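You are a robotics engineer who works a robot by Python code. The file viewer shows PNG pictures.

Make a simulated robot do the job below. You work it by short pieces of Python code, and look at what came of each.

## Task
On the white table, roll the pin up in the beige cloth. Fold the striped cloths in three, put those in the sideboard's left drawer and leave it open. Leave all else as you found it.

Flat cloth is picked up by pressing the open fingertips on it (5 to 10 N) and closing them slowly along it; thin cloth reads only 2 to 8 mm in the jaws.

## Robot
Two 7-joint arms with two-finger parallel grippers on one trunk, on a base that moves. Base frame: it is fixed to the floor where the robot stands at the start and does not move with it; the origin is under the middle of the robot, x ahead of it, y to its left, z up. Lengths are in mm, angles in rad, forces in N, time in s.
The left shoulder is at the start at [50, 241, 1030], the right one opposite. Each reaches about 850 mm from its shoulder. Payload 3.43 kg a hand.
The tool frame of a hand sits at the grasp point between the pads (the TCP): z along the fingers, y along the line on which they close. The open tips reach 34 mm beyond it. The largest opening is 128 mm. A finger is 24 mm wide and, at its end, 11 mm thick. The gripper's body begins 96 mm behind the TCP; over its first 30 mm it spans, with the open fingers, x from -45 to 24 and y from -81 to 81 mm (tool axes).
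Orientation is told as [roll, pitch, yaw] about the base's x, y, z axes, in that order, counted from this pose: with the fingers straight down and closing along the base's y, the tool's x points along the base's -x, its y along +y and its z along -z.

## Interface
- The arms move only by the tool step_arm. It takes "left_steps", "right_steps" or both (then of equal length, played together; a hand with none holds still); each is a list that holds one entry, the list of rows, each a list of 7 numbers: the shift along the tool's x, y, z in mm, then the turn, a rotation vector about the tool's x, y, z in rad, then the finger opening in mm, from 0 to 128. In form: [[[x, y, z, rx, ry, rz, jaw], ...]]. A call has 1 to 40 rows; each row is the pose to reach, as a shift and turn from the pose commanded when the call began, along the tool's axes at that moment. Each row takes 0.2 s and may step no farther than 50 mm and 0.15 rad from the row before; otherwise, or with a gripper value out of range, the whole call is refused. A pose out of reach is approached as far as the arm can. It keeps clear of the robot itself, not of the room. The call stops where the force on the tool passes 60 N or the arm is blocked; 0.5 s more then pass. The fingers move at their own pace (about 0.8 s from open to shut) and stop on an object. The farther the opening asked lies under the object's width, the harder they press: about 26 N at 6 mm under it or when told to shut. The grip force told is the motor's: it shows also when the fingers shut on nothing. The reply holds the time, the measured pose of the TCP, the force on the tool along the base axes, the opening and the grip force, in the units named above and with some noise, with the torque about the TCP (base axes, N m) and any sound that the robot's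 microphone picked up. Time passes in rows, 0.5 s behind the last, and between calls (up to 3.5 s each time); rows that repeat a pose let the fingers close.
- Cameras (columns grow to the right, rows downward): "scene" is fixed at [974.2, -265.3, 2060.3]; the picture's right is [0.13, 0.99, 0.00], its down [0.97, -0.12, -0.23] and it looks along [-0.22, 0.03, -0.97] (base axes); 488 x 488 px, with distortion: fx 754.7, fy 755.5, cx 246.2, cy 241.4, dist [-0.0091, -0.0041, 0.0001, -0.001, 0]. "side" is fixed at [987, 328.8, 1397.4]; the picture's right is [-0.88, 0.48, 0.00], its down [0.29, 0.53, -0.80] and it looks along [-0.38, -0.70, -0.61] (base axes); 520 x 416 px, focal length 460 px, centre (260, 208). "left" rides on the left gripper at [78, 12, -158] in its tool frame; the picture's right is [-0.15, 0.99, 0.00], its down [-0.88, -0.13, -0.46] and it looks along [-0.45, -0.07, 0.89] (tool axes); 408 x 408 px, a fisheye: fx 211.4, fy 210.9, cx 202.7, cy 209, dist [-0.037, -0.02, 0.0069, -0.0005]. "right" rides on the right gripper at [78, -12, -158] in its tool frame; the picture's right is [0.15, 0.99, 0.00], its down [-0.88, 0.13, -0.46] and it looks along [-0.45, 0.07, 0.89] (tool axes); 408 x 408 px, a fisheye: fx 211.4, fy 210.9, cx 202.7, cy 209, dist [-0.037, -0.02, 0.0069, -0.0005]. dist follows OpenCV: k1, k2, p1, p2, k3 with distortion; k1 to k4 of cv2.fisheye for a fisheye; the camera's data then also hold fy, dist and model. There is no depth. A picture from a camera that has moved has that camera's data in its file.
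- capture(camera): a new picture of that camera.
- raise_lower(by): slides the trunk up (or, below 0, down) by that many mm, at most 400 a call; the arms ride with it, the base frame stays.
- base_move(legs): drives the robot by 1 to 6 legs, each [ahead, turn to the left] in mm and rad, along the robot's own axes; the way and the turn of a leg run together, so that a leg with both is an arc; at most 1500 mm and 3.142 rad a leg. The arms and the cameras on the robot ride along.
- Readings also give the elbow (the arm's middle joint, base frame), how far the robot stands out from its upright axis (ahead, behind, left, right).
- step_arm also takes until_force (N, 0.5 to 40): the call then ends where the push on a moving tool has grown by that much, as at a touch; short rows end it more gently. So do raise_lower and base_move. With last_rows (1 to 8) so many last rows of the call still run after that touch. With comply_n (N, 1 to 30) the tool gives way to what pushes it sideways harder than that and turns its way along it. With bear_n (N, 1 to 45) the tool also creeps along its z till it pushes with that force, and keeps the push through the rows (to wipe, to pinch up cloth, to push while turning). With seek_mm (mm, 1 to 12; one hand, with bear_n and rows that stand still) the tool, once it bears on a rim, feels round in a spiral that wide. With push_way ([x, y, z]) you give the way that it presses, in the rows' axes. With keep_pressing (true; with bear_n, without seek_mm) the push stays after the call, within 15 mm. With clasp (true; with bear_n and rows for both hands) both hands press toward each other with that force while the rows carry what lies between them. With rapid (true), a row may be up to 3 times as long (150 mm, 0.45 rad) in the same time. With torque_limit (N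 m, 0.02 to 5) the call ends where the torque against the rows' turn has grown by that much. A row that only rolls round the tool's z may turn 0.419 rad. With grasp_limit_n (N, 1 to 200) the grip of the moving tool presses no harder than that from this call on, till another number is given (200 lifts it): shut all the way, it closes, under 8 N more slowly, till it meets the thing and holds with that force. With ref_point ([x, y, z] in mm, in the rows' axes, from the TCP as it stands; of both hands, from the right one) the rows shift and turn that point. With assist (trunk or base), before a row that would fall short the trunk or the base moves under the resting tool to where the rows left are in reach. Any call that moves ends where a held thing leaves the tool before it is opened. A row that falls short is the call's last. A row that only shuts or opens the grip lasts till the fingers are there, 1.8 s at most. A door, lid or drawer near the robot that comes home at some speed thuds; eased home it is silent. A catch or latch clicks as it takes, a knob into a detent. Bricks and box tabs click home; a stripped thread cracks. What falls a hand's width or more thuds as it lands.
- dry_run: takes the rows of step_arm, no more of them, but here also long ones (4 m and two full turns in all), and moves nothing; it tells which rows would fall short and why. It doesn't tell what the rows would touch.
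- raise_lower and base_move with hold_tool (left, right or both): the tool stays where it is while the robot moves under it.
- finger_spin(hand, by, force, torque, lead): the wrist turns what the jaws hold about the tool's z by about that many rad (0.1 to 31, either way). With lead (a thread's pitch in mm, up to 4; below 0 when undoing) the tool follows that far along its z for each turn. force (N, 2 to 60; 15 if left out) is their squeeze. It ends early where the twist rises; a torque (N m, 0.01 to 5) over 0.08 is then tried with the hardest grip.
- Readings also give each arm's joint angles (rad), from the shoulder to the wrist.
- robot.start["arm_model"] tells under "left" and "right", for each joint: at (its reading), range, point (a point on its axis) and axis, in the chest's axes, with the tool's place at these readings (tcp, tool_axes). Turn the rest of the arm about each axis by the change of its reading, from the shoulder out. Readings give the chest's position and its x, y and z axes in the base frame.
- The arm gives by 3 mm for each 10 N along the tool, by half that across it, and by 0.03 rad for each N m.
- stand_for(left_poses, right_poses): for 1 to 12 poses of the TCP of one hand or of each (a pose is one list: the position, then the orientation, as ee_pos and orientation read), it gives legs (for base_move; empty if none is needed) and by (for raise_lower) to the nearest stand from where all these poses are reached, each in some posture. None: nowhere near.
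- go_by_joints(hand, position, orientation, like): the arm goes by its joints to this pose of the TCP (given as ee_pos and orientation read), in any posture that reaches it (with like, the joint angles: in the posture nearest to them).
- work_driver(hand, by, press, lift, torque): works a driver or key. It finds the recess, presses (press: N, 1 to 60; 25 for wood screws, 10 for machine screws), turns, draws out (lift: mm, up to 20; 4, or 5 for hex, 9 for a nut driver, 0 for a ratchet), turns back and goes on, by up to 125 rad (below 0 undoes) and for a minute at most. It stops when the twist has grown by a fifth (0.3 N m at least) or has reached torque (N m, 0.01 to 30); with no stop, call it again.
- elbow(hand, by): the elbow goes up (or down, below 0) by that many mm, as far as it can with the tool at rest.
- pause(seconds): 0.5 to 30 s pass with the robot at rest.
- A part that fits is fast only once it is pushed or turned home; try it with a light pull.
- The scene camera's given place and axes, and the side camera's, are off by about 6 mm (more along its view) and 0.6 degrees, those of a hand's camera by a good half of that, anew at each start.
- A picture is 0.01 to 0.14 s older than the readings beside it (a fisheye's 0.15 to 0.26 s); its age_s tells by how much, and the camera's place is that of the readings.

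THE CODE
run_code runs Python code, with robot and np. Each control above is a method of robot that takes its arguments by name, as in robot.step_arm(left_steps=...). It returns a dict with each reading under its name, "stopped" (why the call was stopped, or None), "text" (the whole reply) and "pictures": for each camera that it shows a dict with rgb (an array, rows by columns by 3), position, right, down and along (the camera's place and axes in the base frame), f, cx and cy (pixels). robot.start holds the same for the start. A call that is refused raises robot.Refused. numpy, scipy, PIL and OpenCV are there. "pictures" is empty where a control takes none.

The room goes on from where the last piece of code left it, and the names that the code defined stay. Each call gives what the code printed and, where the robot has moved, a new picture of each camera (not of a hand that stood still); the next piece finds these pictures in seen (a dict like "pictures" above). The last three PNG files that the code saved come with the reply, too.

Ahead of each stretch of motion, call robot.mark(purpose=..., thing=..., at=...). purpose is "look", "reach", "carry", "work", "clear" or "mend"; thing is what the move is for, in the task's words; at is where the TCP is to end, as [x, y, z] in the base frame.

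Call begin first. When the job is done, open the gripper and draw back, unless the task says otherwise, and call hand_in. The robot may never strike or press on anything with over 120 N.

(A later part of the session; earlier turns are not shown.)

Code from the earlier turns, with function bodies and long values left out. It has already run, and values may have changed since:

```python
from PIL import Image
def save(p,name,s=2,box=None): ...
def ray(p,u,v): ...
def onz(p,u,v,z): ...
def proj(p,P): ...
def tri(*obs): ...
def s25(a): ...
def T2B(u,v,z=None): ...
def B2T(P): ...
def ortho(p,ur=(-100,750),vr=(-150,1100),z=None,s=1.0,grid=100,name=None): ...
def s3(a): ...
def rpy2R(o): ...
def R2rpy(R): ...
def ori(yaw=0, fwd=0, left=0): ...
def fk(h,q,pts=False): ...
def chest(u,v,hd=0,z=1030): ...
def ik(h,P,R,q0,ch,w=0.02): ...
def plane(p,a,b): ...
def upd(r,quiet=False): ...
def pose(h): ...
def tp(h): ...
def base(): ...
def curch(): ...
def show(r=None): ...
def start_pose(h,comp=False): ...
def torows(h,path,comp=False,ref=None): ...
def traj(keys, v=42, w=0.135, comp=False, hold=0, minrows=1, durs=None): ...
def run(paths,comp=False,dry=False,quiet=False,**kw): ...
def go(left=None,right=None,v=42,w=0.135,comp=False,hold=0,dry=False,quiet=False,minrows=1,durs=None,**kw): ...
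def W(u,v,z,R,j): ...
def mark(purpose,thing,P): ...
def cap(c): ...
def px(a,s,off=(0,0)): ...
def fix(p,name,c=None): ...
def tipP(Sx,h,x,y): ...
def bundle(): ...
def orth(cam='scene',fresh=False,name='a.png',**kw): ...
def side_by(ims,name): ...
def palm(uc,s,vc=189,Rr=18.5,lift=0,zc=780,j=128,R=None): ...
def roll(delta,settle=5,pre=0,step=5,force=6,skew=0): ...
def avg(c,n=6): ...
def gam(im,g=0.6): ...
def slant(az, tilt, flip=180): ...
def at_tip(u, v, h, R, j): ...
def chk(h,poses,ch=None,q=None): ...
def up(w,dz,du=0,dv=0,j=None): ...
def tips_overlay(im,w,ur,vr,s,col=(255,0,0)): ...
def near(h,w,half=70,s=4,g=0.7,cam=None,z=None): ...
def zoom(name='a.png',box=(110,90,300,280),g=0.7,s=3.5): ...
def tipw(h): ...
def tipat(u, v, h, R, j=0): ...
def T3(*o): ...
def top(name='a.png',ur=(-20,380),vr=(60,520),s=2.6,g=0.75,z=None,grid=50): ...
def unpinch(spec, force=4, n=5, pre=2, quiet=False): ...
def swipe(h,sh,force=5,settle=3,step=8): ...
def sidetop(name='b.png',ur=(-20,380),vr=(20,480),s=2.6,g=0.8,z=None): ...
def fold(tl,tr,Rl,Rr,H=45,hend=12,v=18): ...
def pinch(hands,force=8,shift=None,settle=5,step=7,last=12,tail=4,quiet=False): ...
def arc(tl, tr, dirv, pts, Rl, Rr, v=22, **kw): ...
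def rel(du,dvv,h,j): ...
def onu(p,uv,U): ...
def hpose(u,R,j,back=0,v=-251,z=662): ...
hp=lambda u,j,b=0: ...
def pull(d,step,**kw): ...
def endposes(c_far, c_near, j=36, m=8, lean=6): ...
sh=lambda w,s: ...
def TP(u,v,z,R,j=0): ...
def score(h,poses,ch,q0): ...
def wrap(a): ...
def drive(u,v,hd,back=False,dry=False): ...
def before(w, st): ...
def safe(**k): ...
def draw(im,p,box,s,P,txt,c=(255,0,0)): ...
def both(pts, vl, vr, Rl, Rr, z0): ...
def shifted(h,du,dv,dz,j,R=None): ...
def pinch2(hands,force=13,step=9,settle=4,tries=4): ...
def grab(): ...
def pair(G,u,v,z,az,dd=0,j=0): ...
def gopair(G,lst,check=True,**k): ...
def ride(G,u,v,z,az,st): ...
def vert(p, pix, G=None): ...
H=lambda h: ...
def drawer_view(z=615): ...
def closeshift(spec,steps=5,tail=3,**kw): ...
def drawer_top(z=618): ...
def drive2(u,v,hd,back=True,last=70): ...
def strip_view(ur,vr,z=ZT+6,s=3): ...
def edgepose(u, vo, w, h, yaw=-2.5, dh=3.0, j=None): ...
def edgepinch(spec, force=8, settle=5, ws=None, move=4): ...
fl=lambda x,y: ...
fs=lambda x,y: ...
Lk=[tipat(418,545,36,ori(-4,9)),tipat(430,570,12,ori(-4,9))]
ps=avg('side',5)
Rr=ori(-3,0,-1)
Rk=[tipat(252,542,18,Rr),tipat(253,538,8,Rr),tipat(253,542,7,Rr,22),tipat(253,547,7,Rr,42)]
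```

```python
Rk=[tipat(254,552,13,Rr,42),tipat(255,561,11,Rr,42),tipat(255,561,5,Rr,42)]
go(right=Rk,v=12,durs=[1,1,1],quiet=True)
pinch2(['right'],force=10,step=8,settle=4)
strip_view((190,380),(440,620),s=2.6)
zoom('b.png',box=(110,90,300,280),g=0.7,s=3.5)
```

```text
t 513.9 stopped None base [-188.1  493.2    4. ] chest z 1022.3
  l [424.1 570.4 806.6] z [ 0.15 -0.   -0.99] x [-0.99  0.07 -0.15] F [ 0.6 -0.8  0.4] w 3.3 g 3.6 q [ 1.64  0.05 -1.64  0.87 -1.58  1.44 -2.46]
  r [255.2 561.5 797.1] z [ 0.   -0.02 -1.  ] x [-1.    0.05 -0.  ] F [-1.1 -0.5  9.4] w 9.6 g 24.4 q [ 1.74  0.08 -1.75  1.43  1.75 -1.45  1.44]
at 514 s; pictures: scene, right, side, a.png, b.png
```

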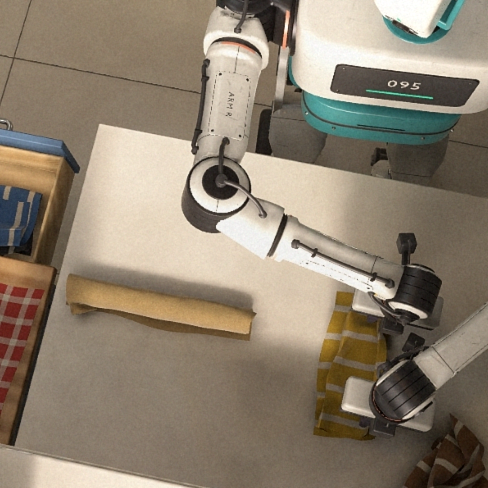

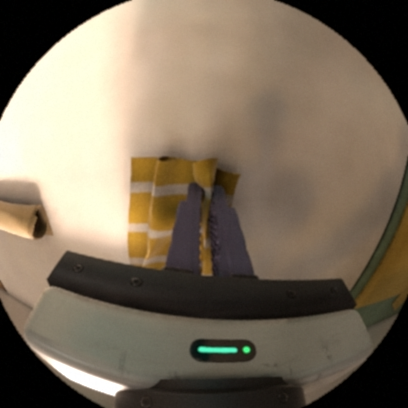

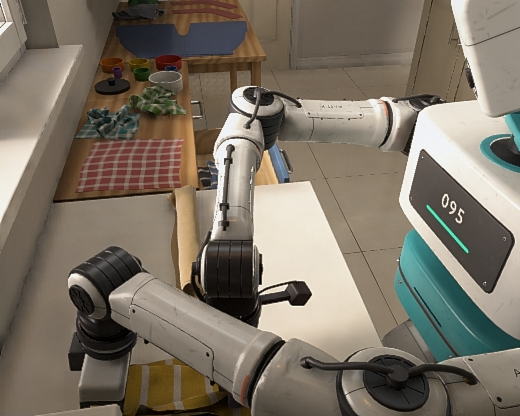

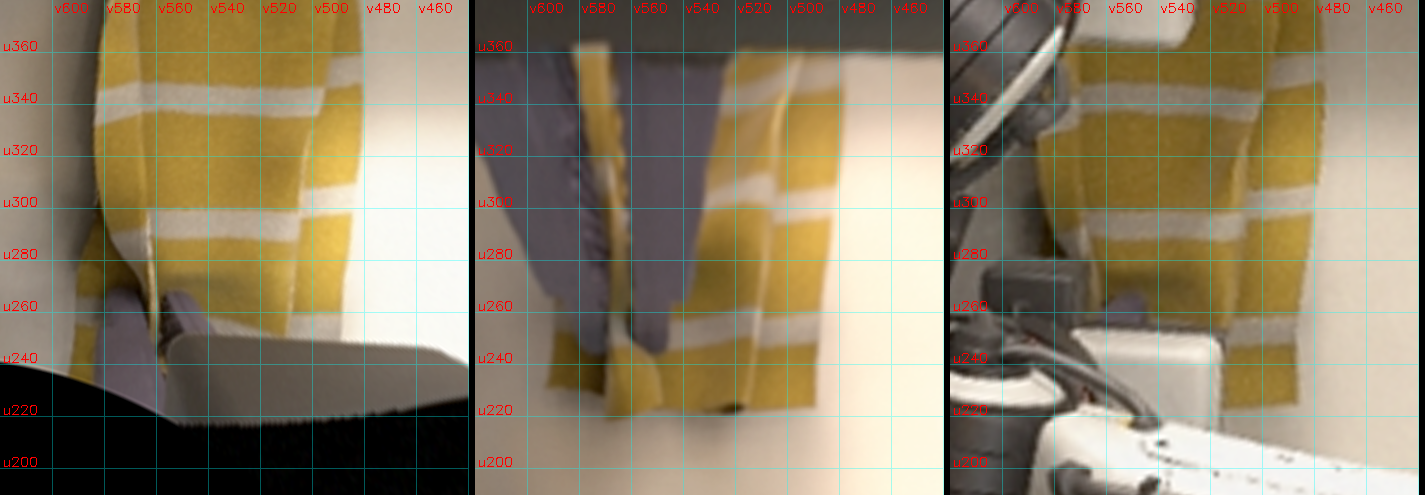

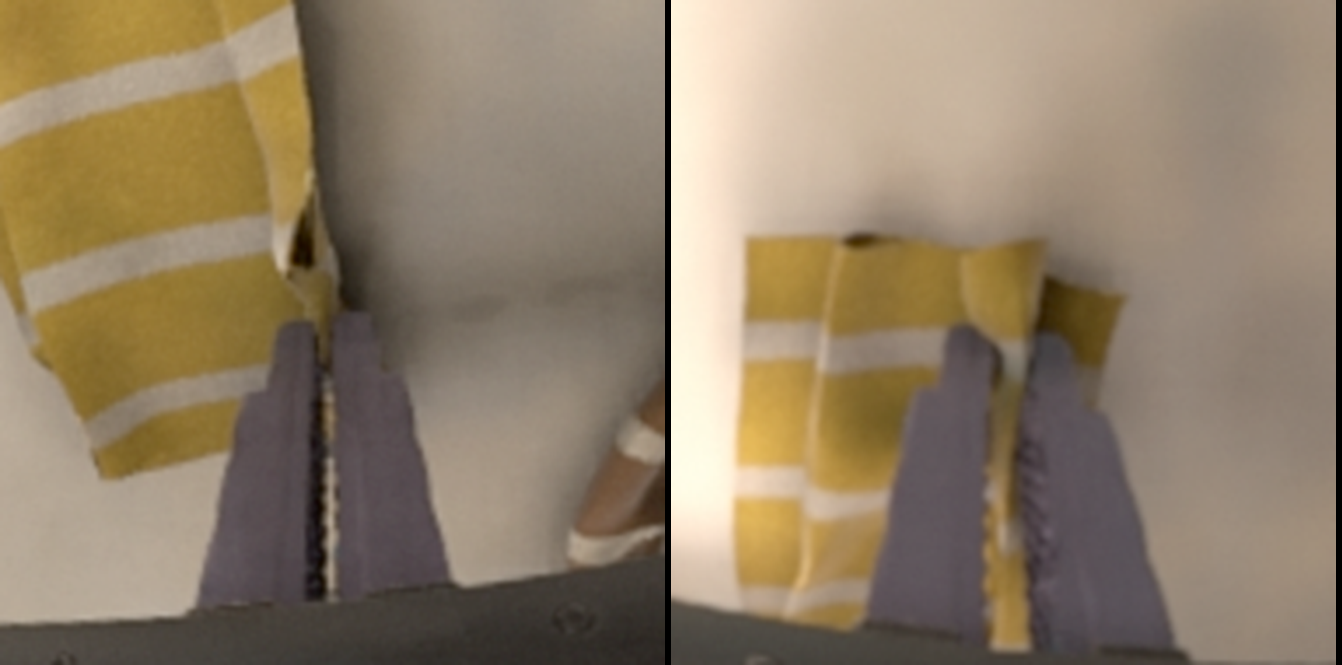

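```python
L=[tipat(429,567,24,ori(-2,9)),tipat(429,556,50,ori(0,9))];R_=[tipat(254,560,20,ori(-2)),tipat(253,553,48,ori(0))]
mark('carry','yellow striped cloth',R_[-1][0]);go(left=L,right=R_,v=12)
strip_view((190,480),(440,640),s=2.4)
zoom('b.png',box=(90,0,320,280),g=0.7,s=2.8)
ps=avg('side',5); Image.fromarray(gam(ps['rgb'],0.7)).crop((60,280,280,416)).resize((1100,680),Image.LANCZOS).save('c.png')
```

```text
t 515.6 stopped None base [-188.1  493.2    4. ] chest z 1022.3
  l [423.8 555.6 843.6] z [ 0.15  0.   -0.99] x [-0.99  0.   -0.15] F [-0.9  2.2 -2.4] w 3.3 g 3.1 q [ 1.69  0.   -1.62  0.81 -1.56  1.51 -2.4 ]
  r [252.8 553.4 837.3] z [ 0.  0. -1.] x [-1.  0. -0.] F [ 1.4 -0.  -2.4] w 3.0 g 8.0 q [ 1.79  0.13 -1.68  1.48  1.79 -1.51  1.4 ]
  | left joints allow a turn about the tool's z of: [0.524, -5.411] | right joints allow a turn about the tool's z of: [2.094, -4.363]
at 516 s; pictures: scene, right, left, side, a.png, b.png, c.png
```

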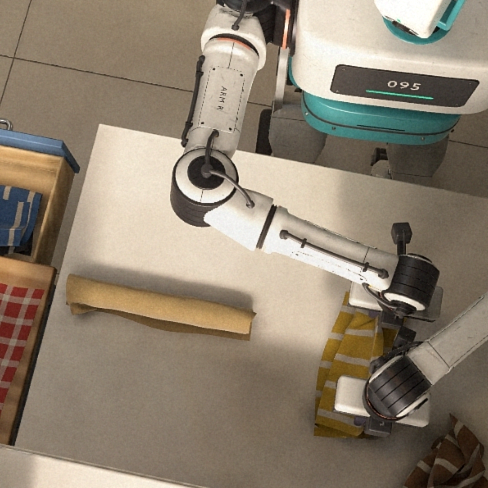

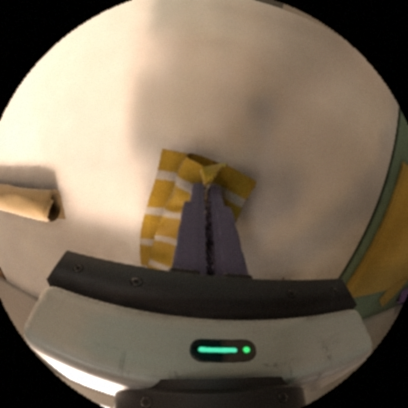

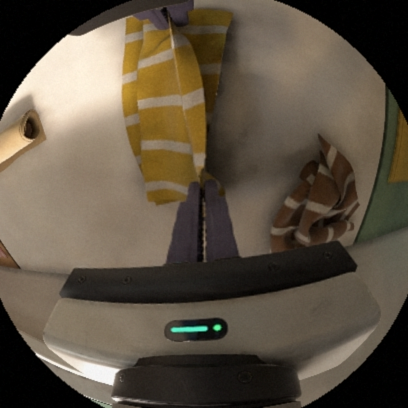

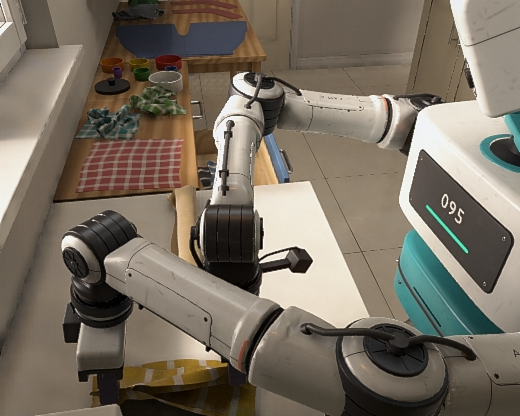

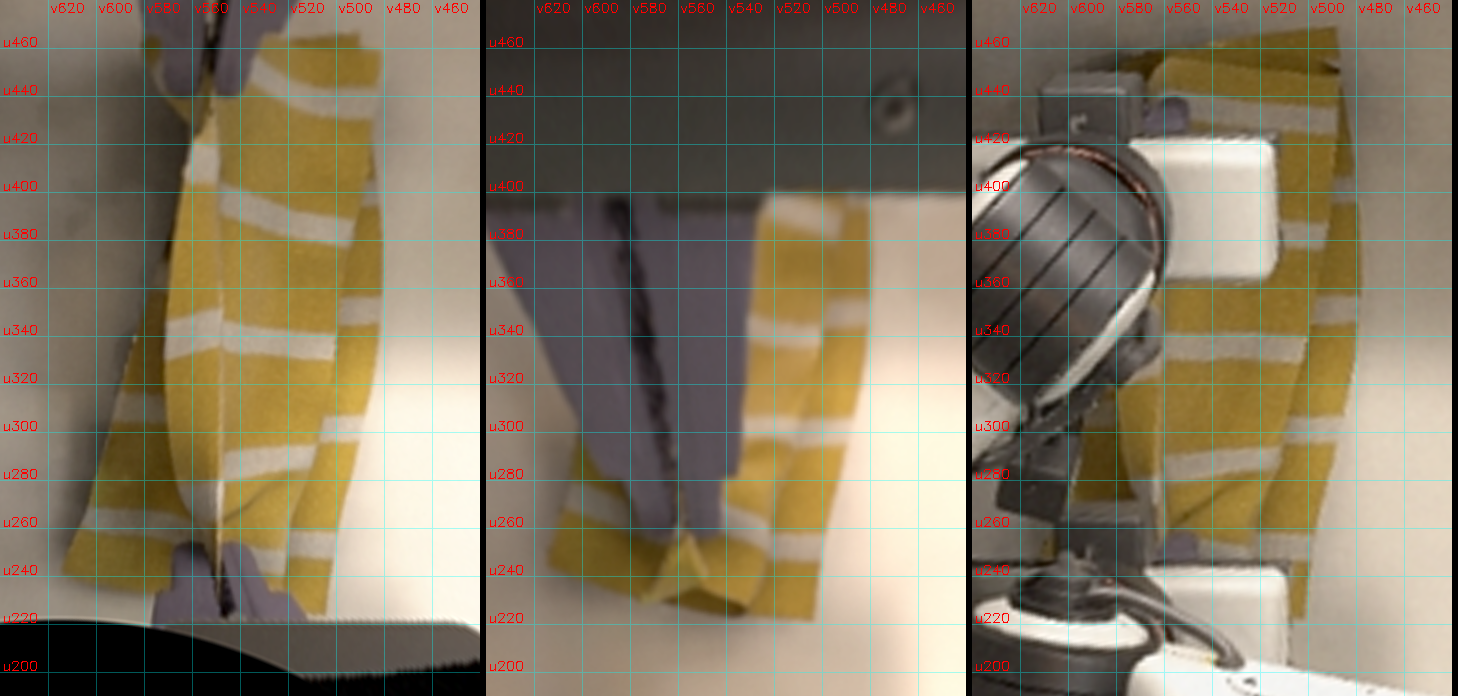

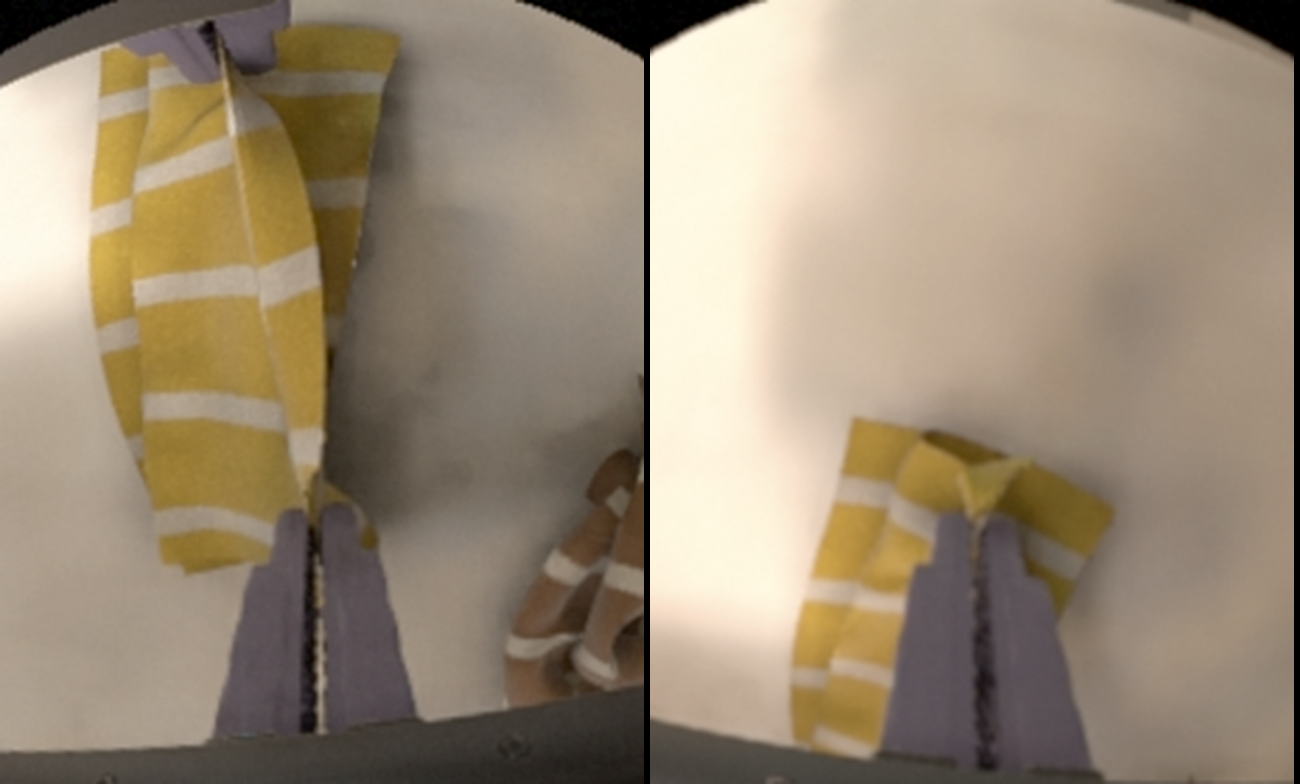

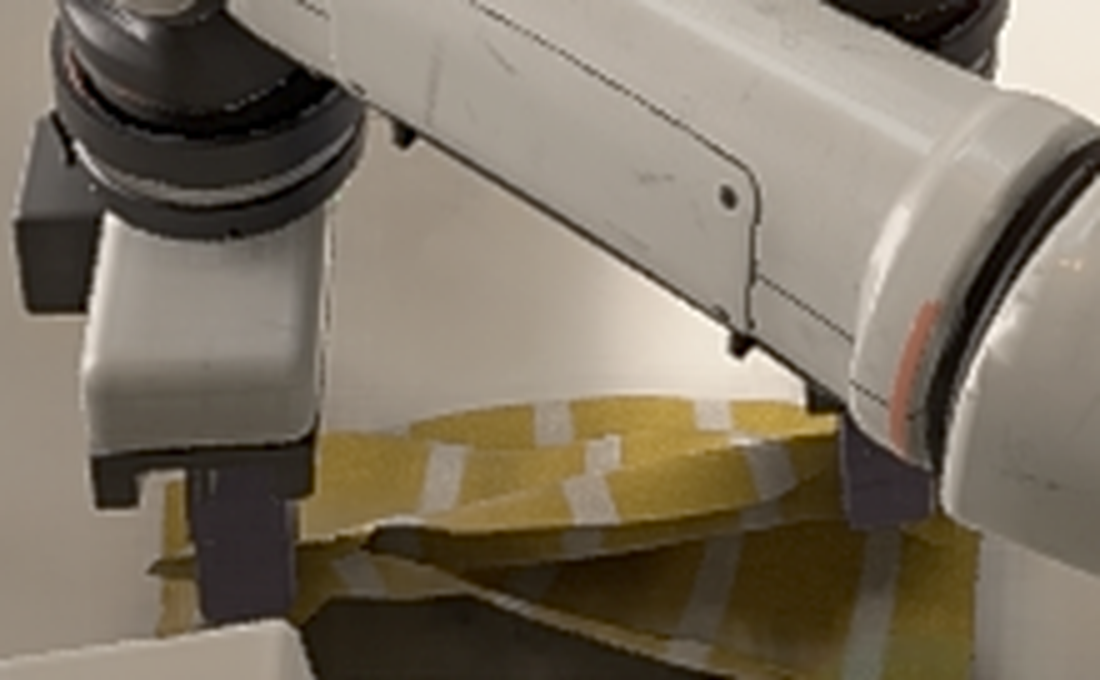

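```python
Rl=ori(0,9)
L=[tipat(430,564,24,Rl),tipat(431,570,9,Rl),tipat(431,578,9,Rl,20),tipat(431,588,9,Rl,40)]
R_=[tipat(254,562,32,ori(0)),tipat(255,570,24,ori(0)),tipat(255,570,24,ori(0)),tipat(255,570,24,ori(0))]
mark('mend','yellow striped cloth',L[-1][0]);go(left=L,right=R_,durs=[2,2,1,1])
strip_view((190,480),(440,640),s=2.4)
zoom('b.png',box=(110,90,300,280),g=0.6,s=3.5)
ps=avg('side',5); Image.fromarray(gam(ps['rgb'],0.6)).crop((60,280,280,416)).resize((1100,680),Image.LANCZOS).save('c.png')
```

```text
t 517.5 stopped None base [-188.1  493.2    4. ] chest z 1022.3
  l [426.1 588.4 803.2] z [ 0.16 -0.01 -0.99] x [-0.99  0.   -0.16] F [ 0.7 -0.6 -0.7] w 40.0 g 0.1 q [ 1.63  0.11 -1.64  0.92 -1.59  1.43 -2.4 ]
  r [255.2 569.6 818.1] z [-0.01  0.   -1.  ] x [-1.   -0.    0.01] F [-1.  -0.5  1.1] w 3.0 g 7.6 q [ 1.75  0.07 -1.7   1.41  1.77 -1.49  1.39]
  | left joints allow a turn about the tool's z of: [0.524, -5.411] | right joints allow a turn about the tool's z of: [1.92, -4.363]
at 517 s; pictures: scene, right, left, side, a.png, b.png, c.png
```

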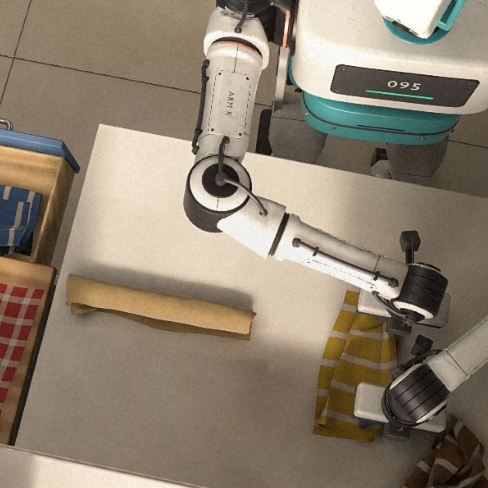

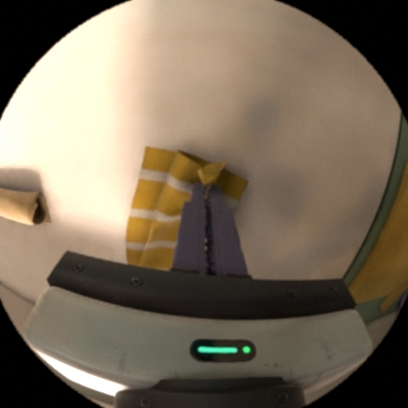

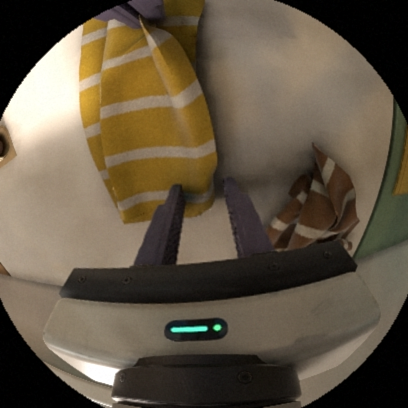

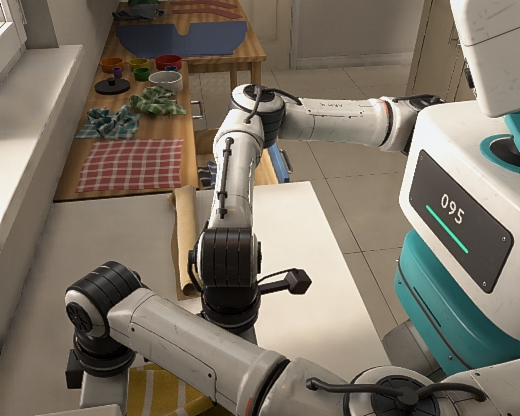

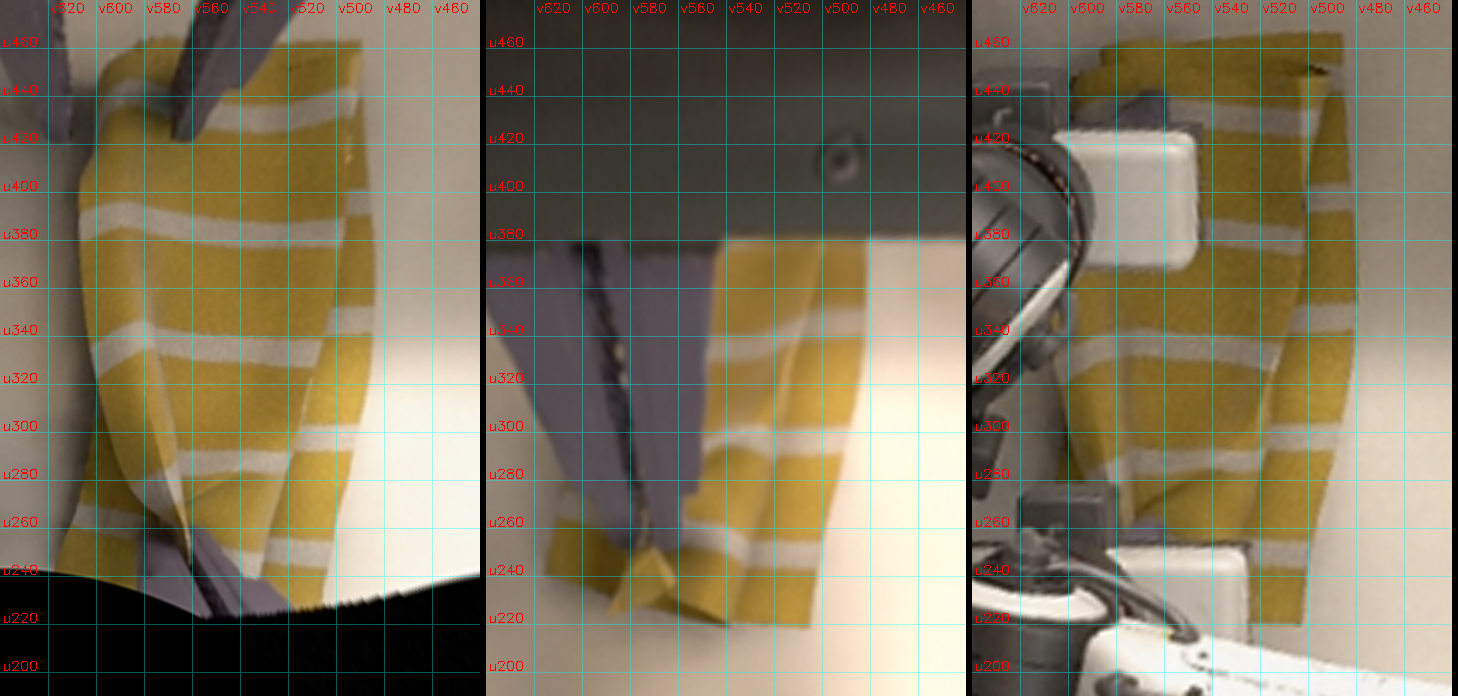

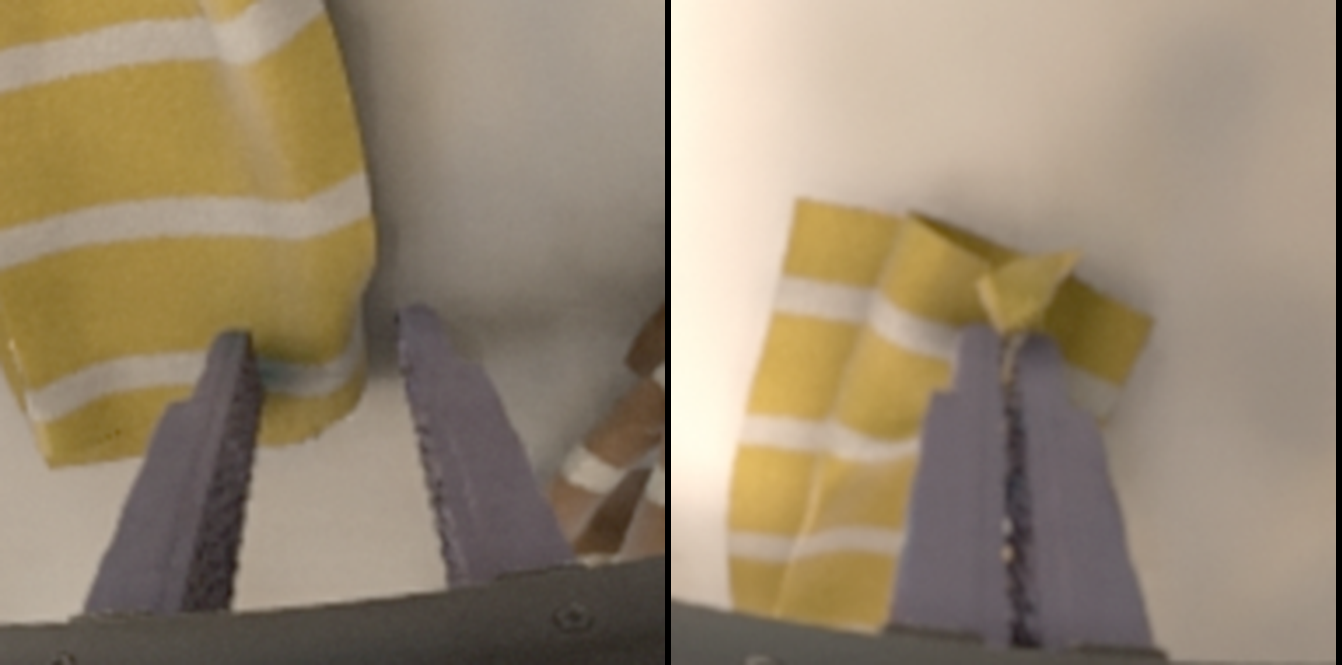

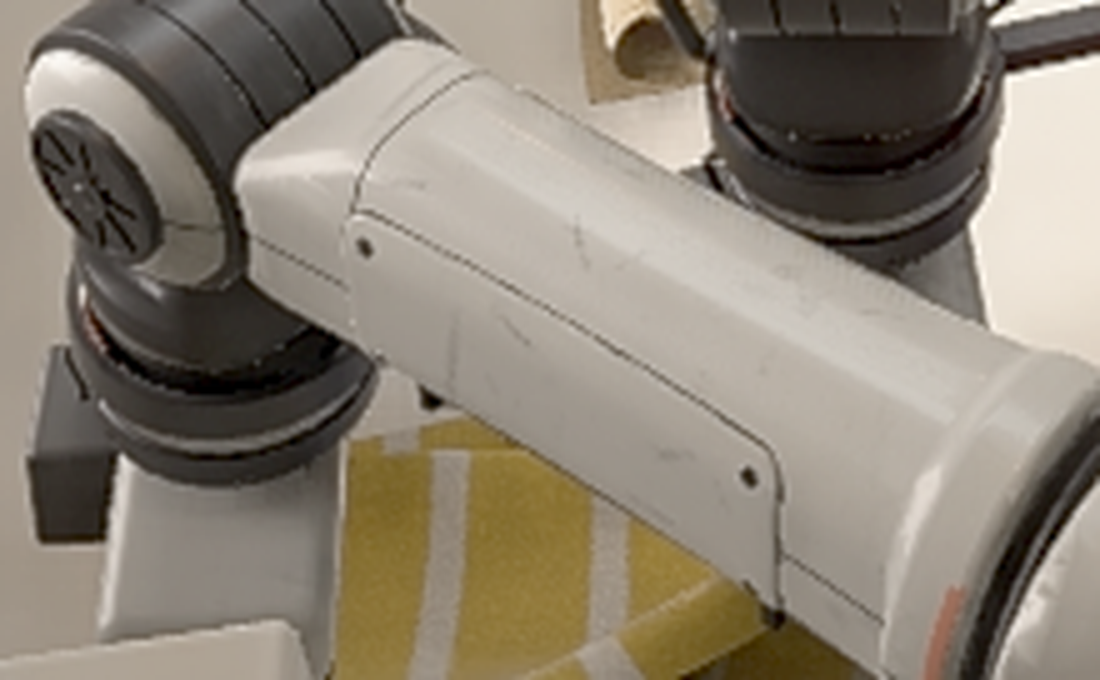

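```python
Rl=ori(-8,10);Rr=ori(-8)
L=[tipat(431,588,20,ori(0,9),40),tipat(430,575,34,ori(-2,9),40),tipat(429,550,38,ori(-4,10),40),tipat(428,525,36,ori(-6,10),40),tipat(426,510,32,Rl,40),tipat(426,506,30,Rl,40)]
R_=[tipat(254,556,18,ori(0)),tipat(254,547,9,ori(0)),tipat(254,556,9,ori(0),22),tipat(254,565,12,ori(-2),40),tipat(254,556,34,ori(-5),40),tipat(254,533,32,Rr,40)]
if safe(left=L,right=R_,v=20):
    mark('mend','yellow striped cloth',R_[-1][0]);go(left=L,right=R_,durs=[1,2,1,1,2,2])
    strip_view((190,480),(440,640),s=2.4)
    zoom('b.png',box=(110,90,300,280),g=0.6,s=3.5)
```

```text
t 519.0 stopped None base [-188.1  493.2    4. ] chest z 1022.5
  l [422.4 537.7 830.3] z [ 0.17  0.   -0.99] x [-0.98  0.08 -0.17] F [ 0.5  0.7 -0.6] w 40.0 g 0.0 q [ 1.67 -0.03 -1.63  0.81 -1.58  1.48 -2.45]
  r [254.  565.5 806.5] z [ 0. -0. -1.] x [-1.    0.03 -0.  ] F [-1.2 -0.7 -1.3] w 40.3 g 0.1 q [ 1.74  0.08 -1.73  1.44  1.76 -1.46  1.44]
  | left hand out of reach, approached as far as the arm can: row 5 (row 5: the arm would meet the other arm; short by 13.0 mm and 0.017 rad) | left joints allow a turn about the tool's z of: [0.524, -5.411] | right joints allow a turn about the tool's z of: [0.0, -4.363]
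at 519 s; pictures: scene, right, left, side, a.png, b.png
```

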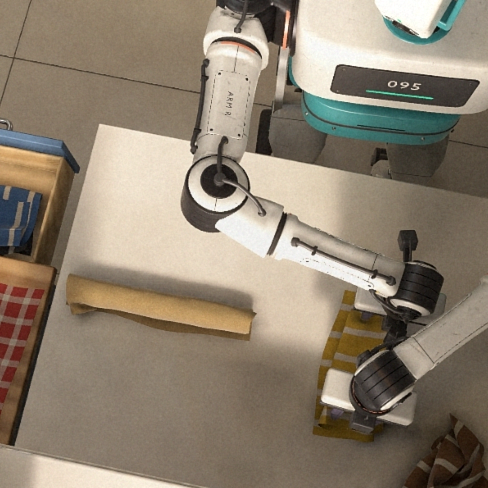

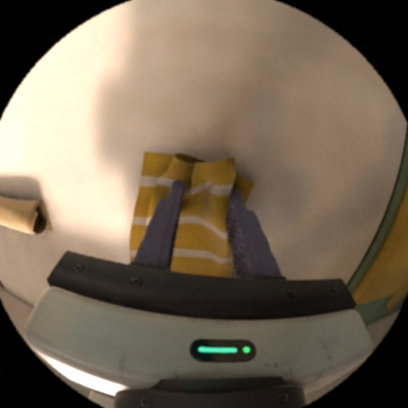

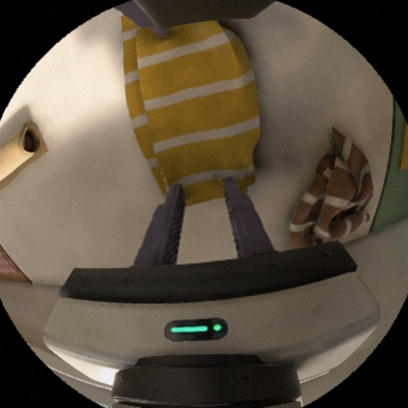

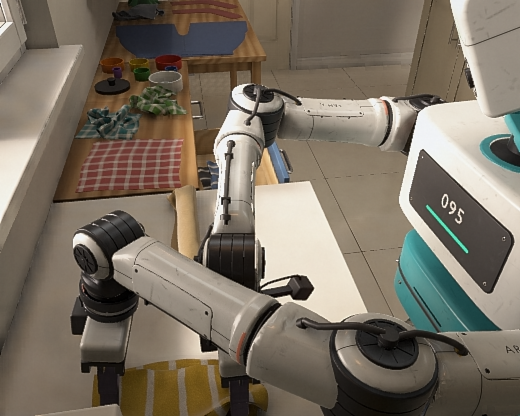

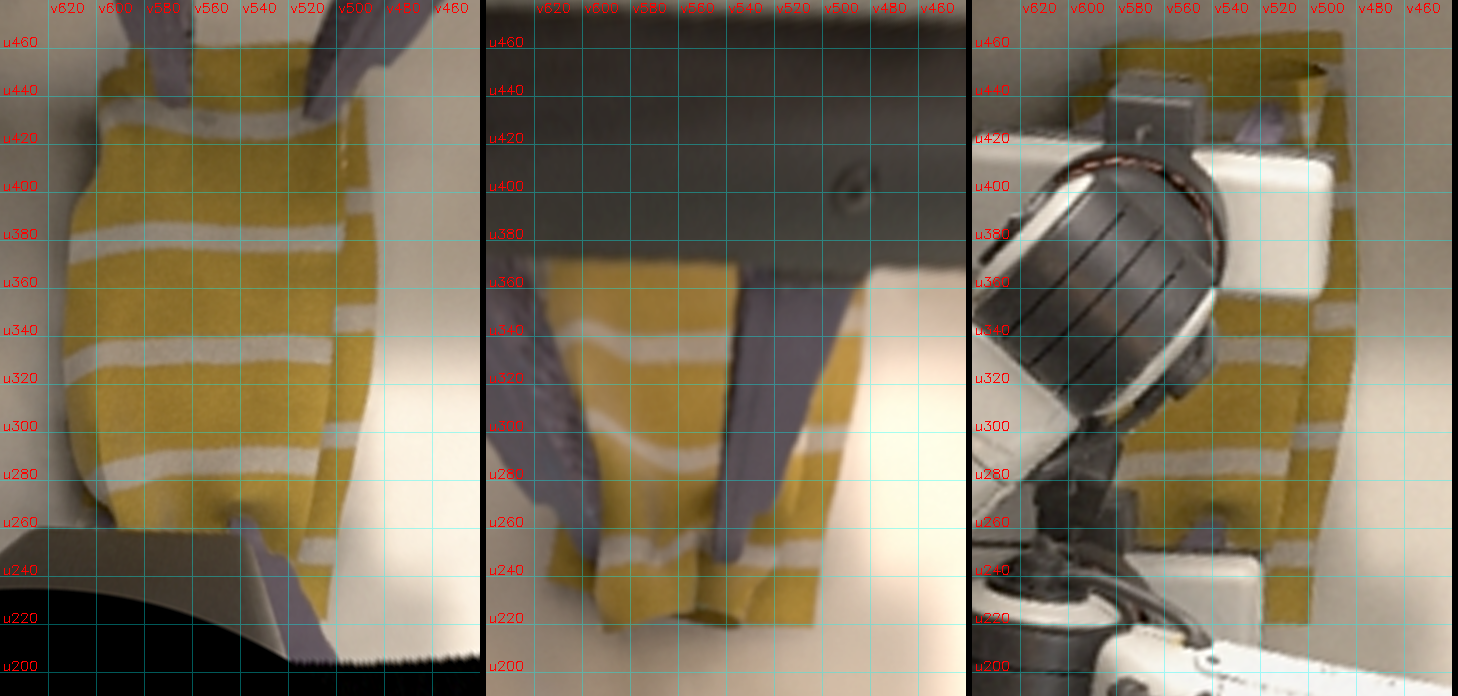

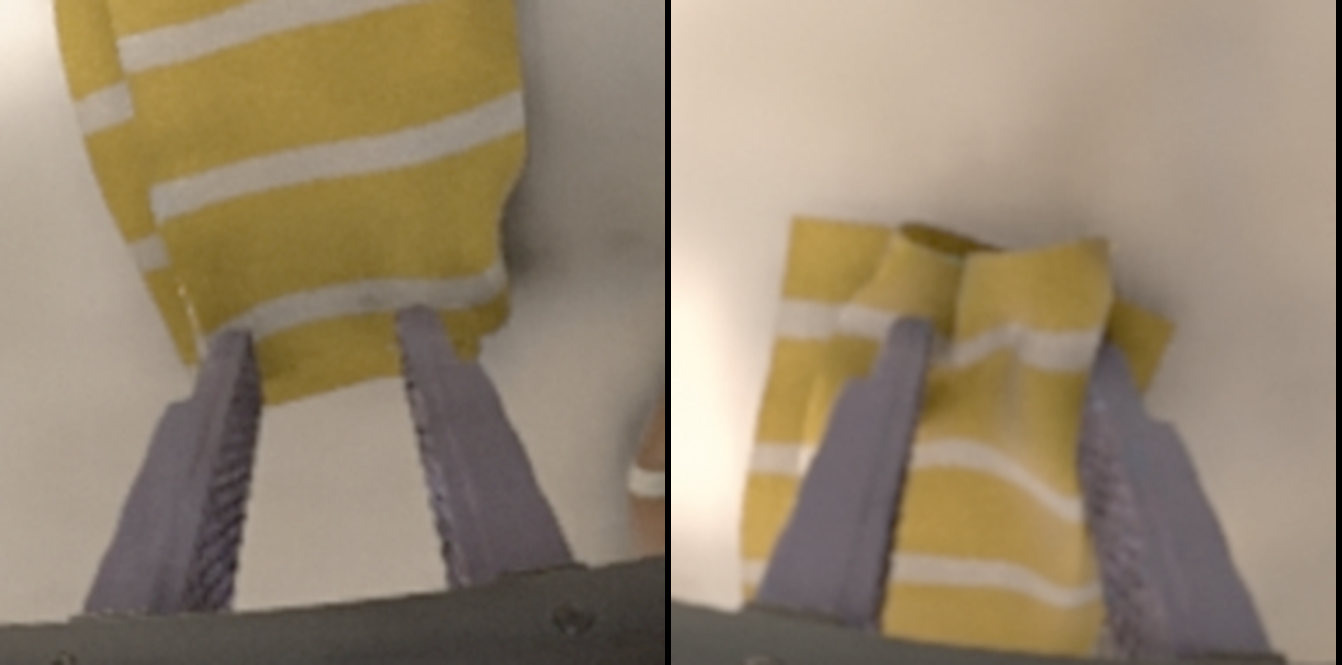

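```python
Rl=ori(-6,9);Rr=ori(-8,4)
L=[tipat(431,536,36,ori(-5,9),40),tipat(432,524,34,Rl,40),tipat(433,506,26,Rl,38)]
R_=[tipat(251,562,32,ori(-3,2),40),tipat(247,545,38,ori(-6,4),40),tipat(246,528,30,Rr,38)]
if safe(left=L,right=R_,v=20):
    go(left=L,right=R_,durs=[1,1,2])
    strip_view((190,480),(440,640),s=2.4)
    zoom('b.png',box=(110,90,300,280),g=0.6,s=3.5)
```

```text
t 520.3 stopped None base [-188.1  493.2    4. ] chest z 1022.6
  l [427.5 506.2 820.3] z [ 0.16 -0.   -0.99] x [-0.98  0.11 -0.16] F [0.1 1.1 0. ] w 40.0 g 0.0 q [ 1.65 -0.18 -1.63  0.61 -1.57  1.47 -2.53]
  r [243.2 527.8 824.5] z [ 0.07 -0.   -1.  ] x [-0.99  0.14 -0.07] F [-1.3  1.6  1. ] w 37.4 g 0.0 q [ 1.8   0.22 -1.72  1.66  1.72 -1.45  1.62]
  | left joints allow a turn about the tool's z of: [0.349, -5.411] | right joints allow a turn about the tool's z of: [1.396, -3.491]
at 520 s; pictures: scene, right, left, side, a.png, b.png
```

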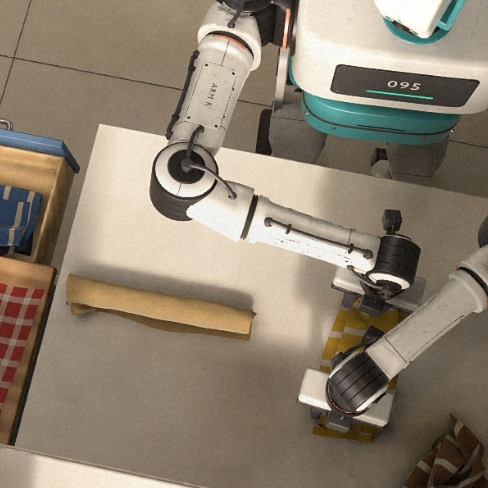

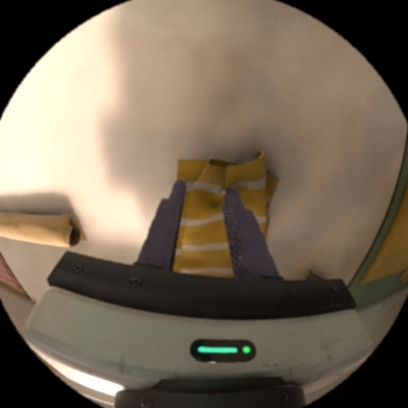

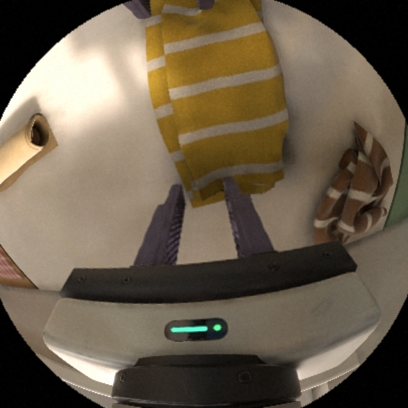

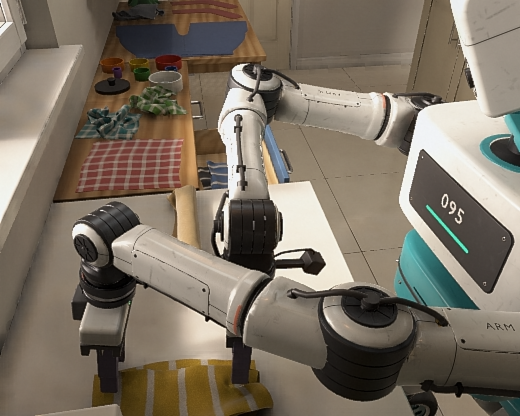

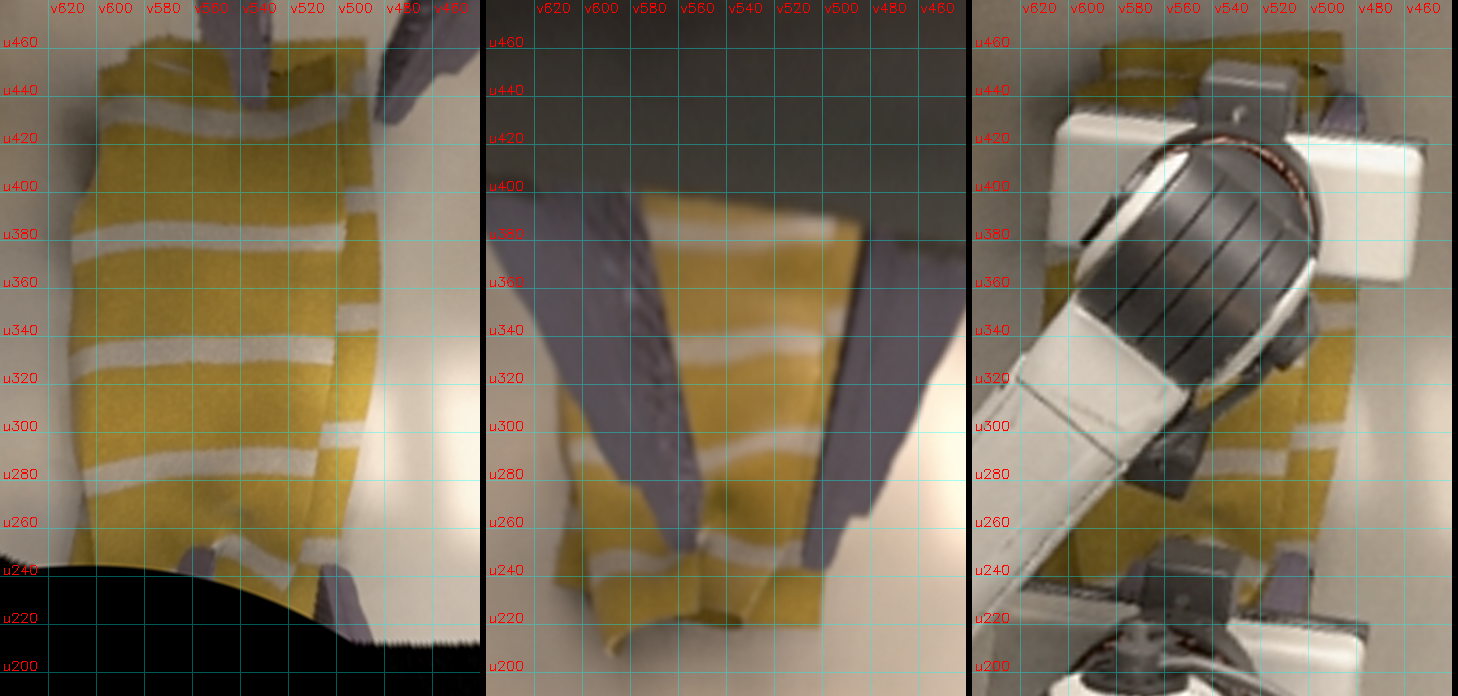

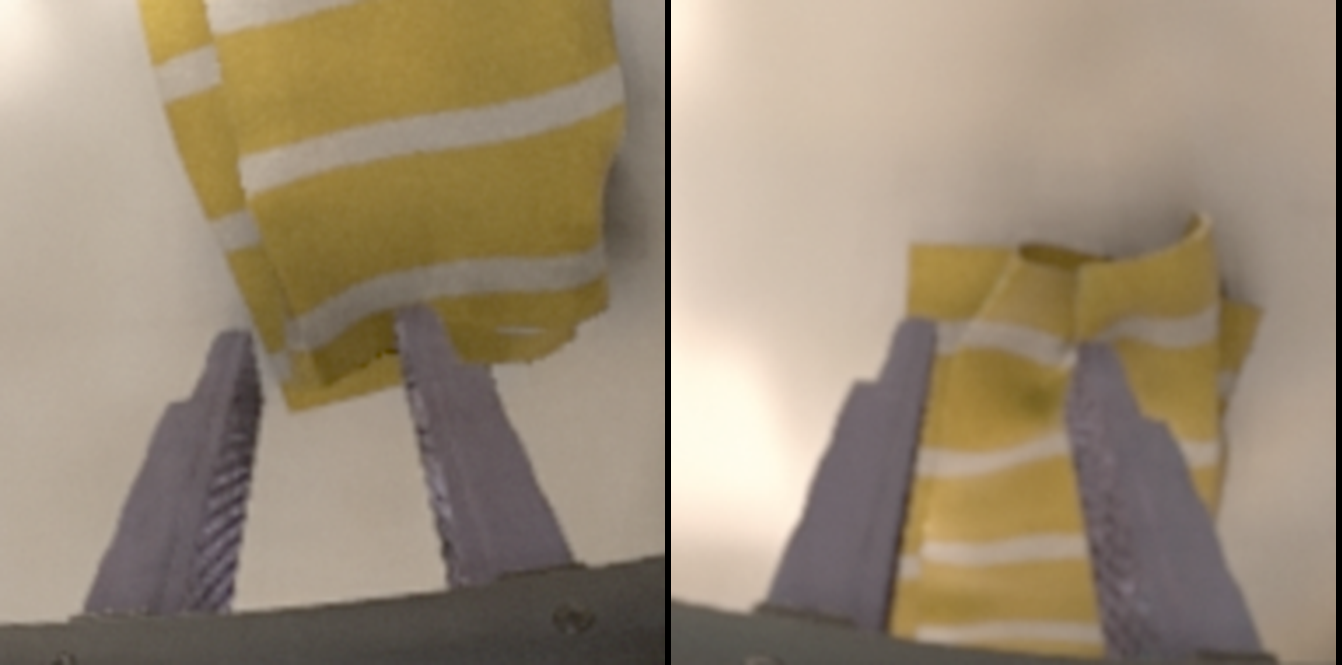

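```python
L=[tipat(432,509,4.2,Rl,34)];R_=[tipat(248,528,3.4,Rr,37)]
mark('reach','yellow striped cloth',R_[-1][0]);go(left=L,right=R_,v=10)
closeshift({'left':(-1.5,-14),'right':(-2.1,-15)},steps=5,tail=3)
strip_view((190,480),(440,640),s=2.4)
zoom('b.png',box=(110,90,300,280),g=0.6,s=3.5)
```

```text
t 521.6 stopped None base [-188.1  493.2    4. ] chest z 1022.4
  l [427.  508.7 798.7] z [ 0.15 -0.   -0.99] x [-0.98  0.11 -0.15] F [-0.4  0.1  1.1] w 35.9 g 0.2 q [ 1.61 -0.17 -1.64  0.62 -1.58  1.44 -2.53]
  r [245.5 528.4 799.3] z [ 0.07  0.   -1.  ] x [-0.99  0.14 -0.07] F [-0.3  1.3  4.5] w 37.4 g 0.3 q [ 1.77  0.21 -1.76  1.66  1.69 -1.4   1.64]
  | left joints allow a turn about the tool's z of: [0.349, -5.411] | right joints allow a turn about the tool's z of: [1.396, -4.538]
t 523.3 stopped None base [-188.1  493.2    4. ] chest z 1022.3
  l [425.3 494.6 798.8] z [ 0.16  0.   -0.99] x [-0.98  0.11 -0.15] F [1.  3.1 3. ] w 3.3 g 6.9 q [ 1.61 -0.22 -1.64  0.56 -1.58  1.44 -2.53]
  r [243.8 513.6 799.5] z [ 0.07  0.   -1.  ] x [-0.99  0.14 -0.06] F [-0.1  2.4  2.6] w 2.6 g 7.8 q [ 1.77  0.26 -1.76  1.7   1.68 -1.4   1.63]
  | left joints allow a turn about the tool's z of: [0.349, -5.411] | right joints allow a turn about the tool's z of: [1.396, -4.538]
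at 523 s; pictures: scene, right, left, side, a.png, b.png
```

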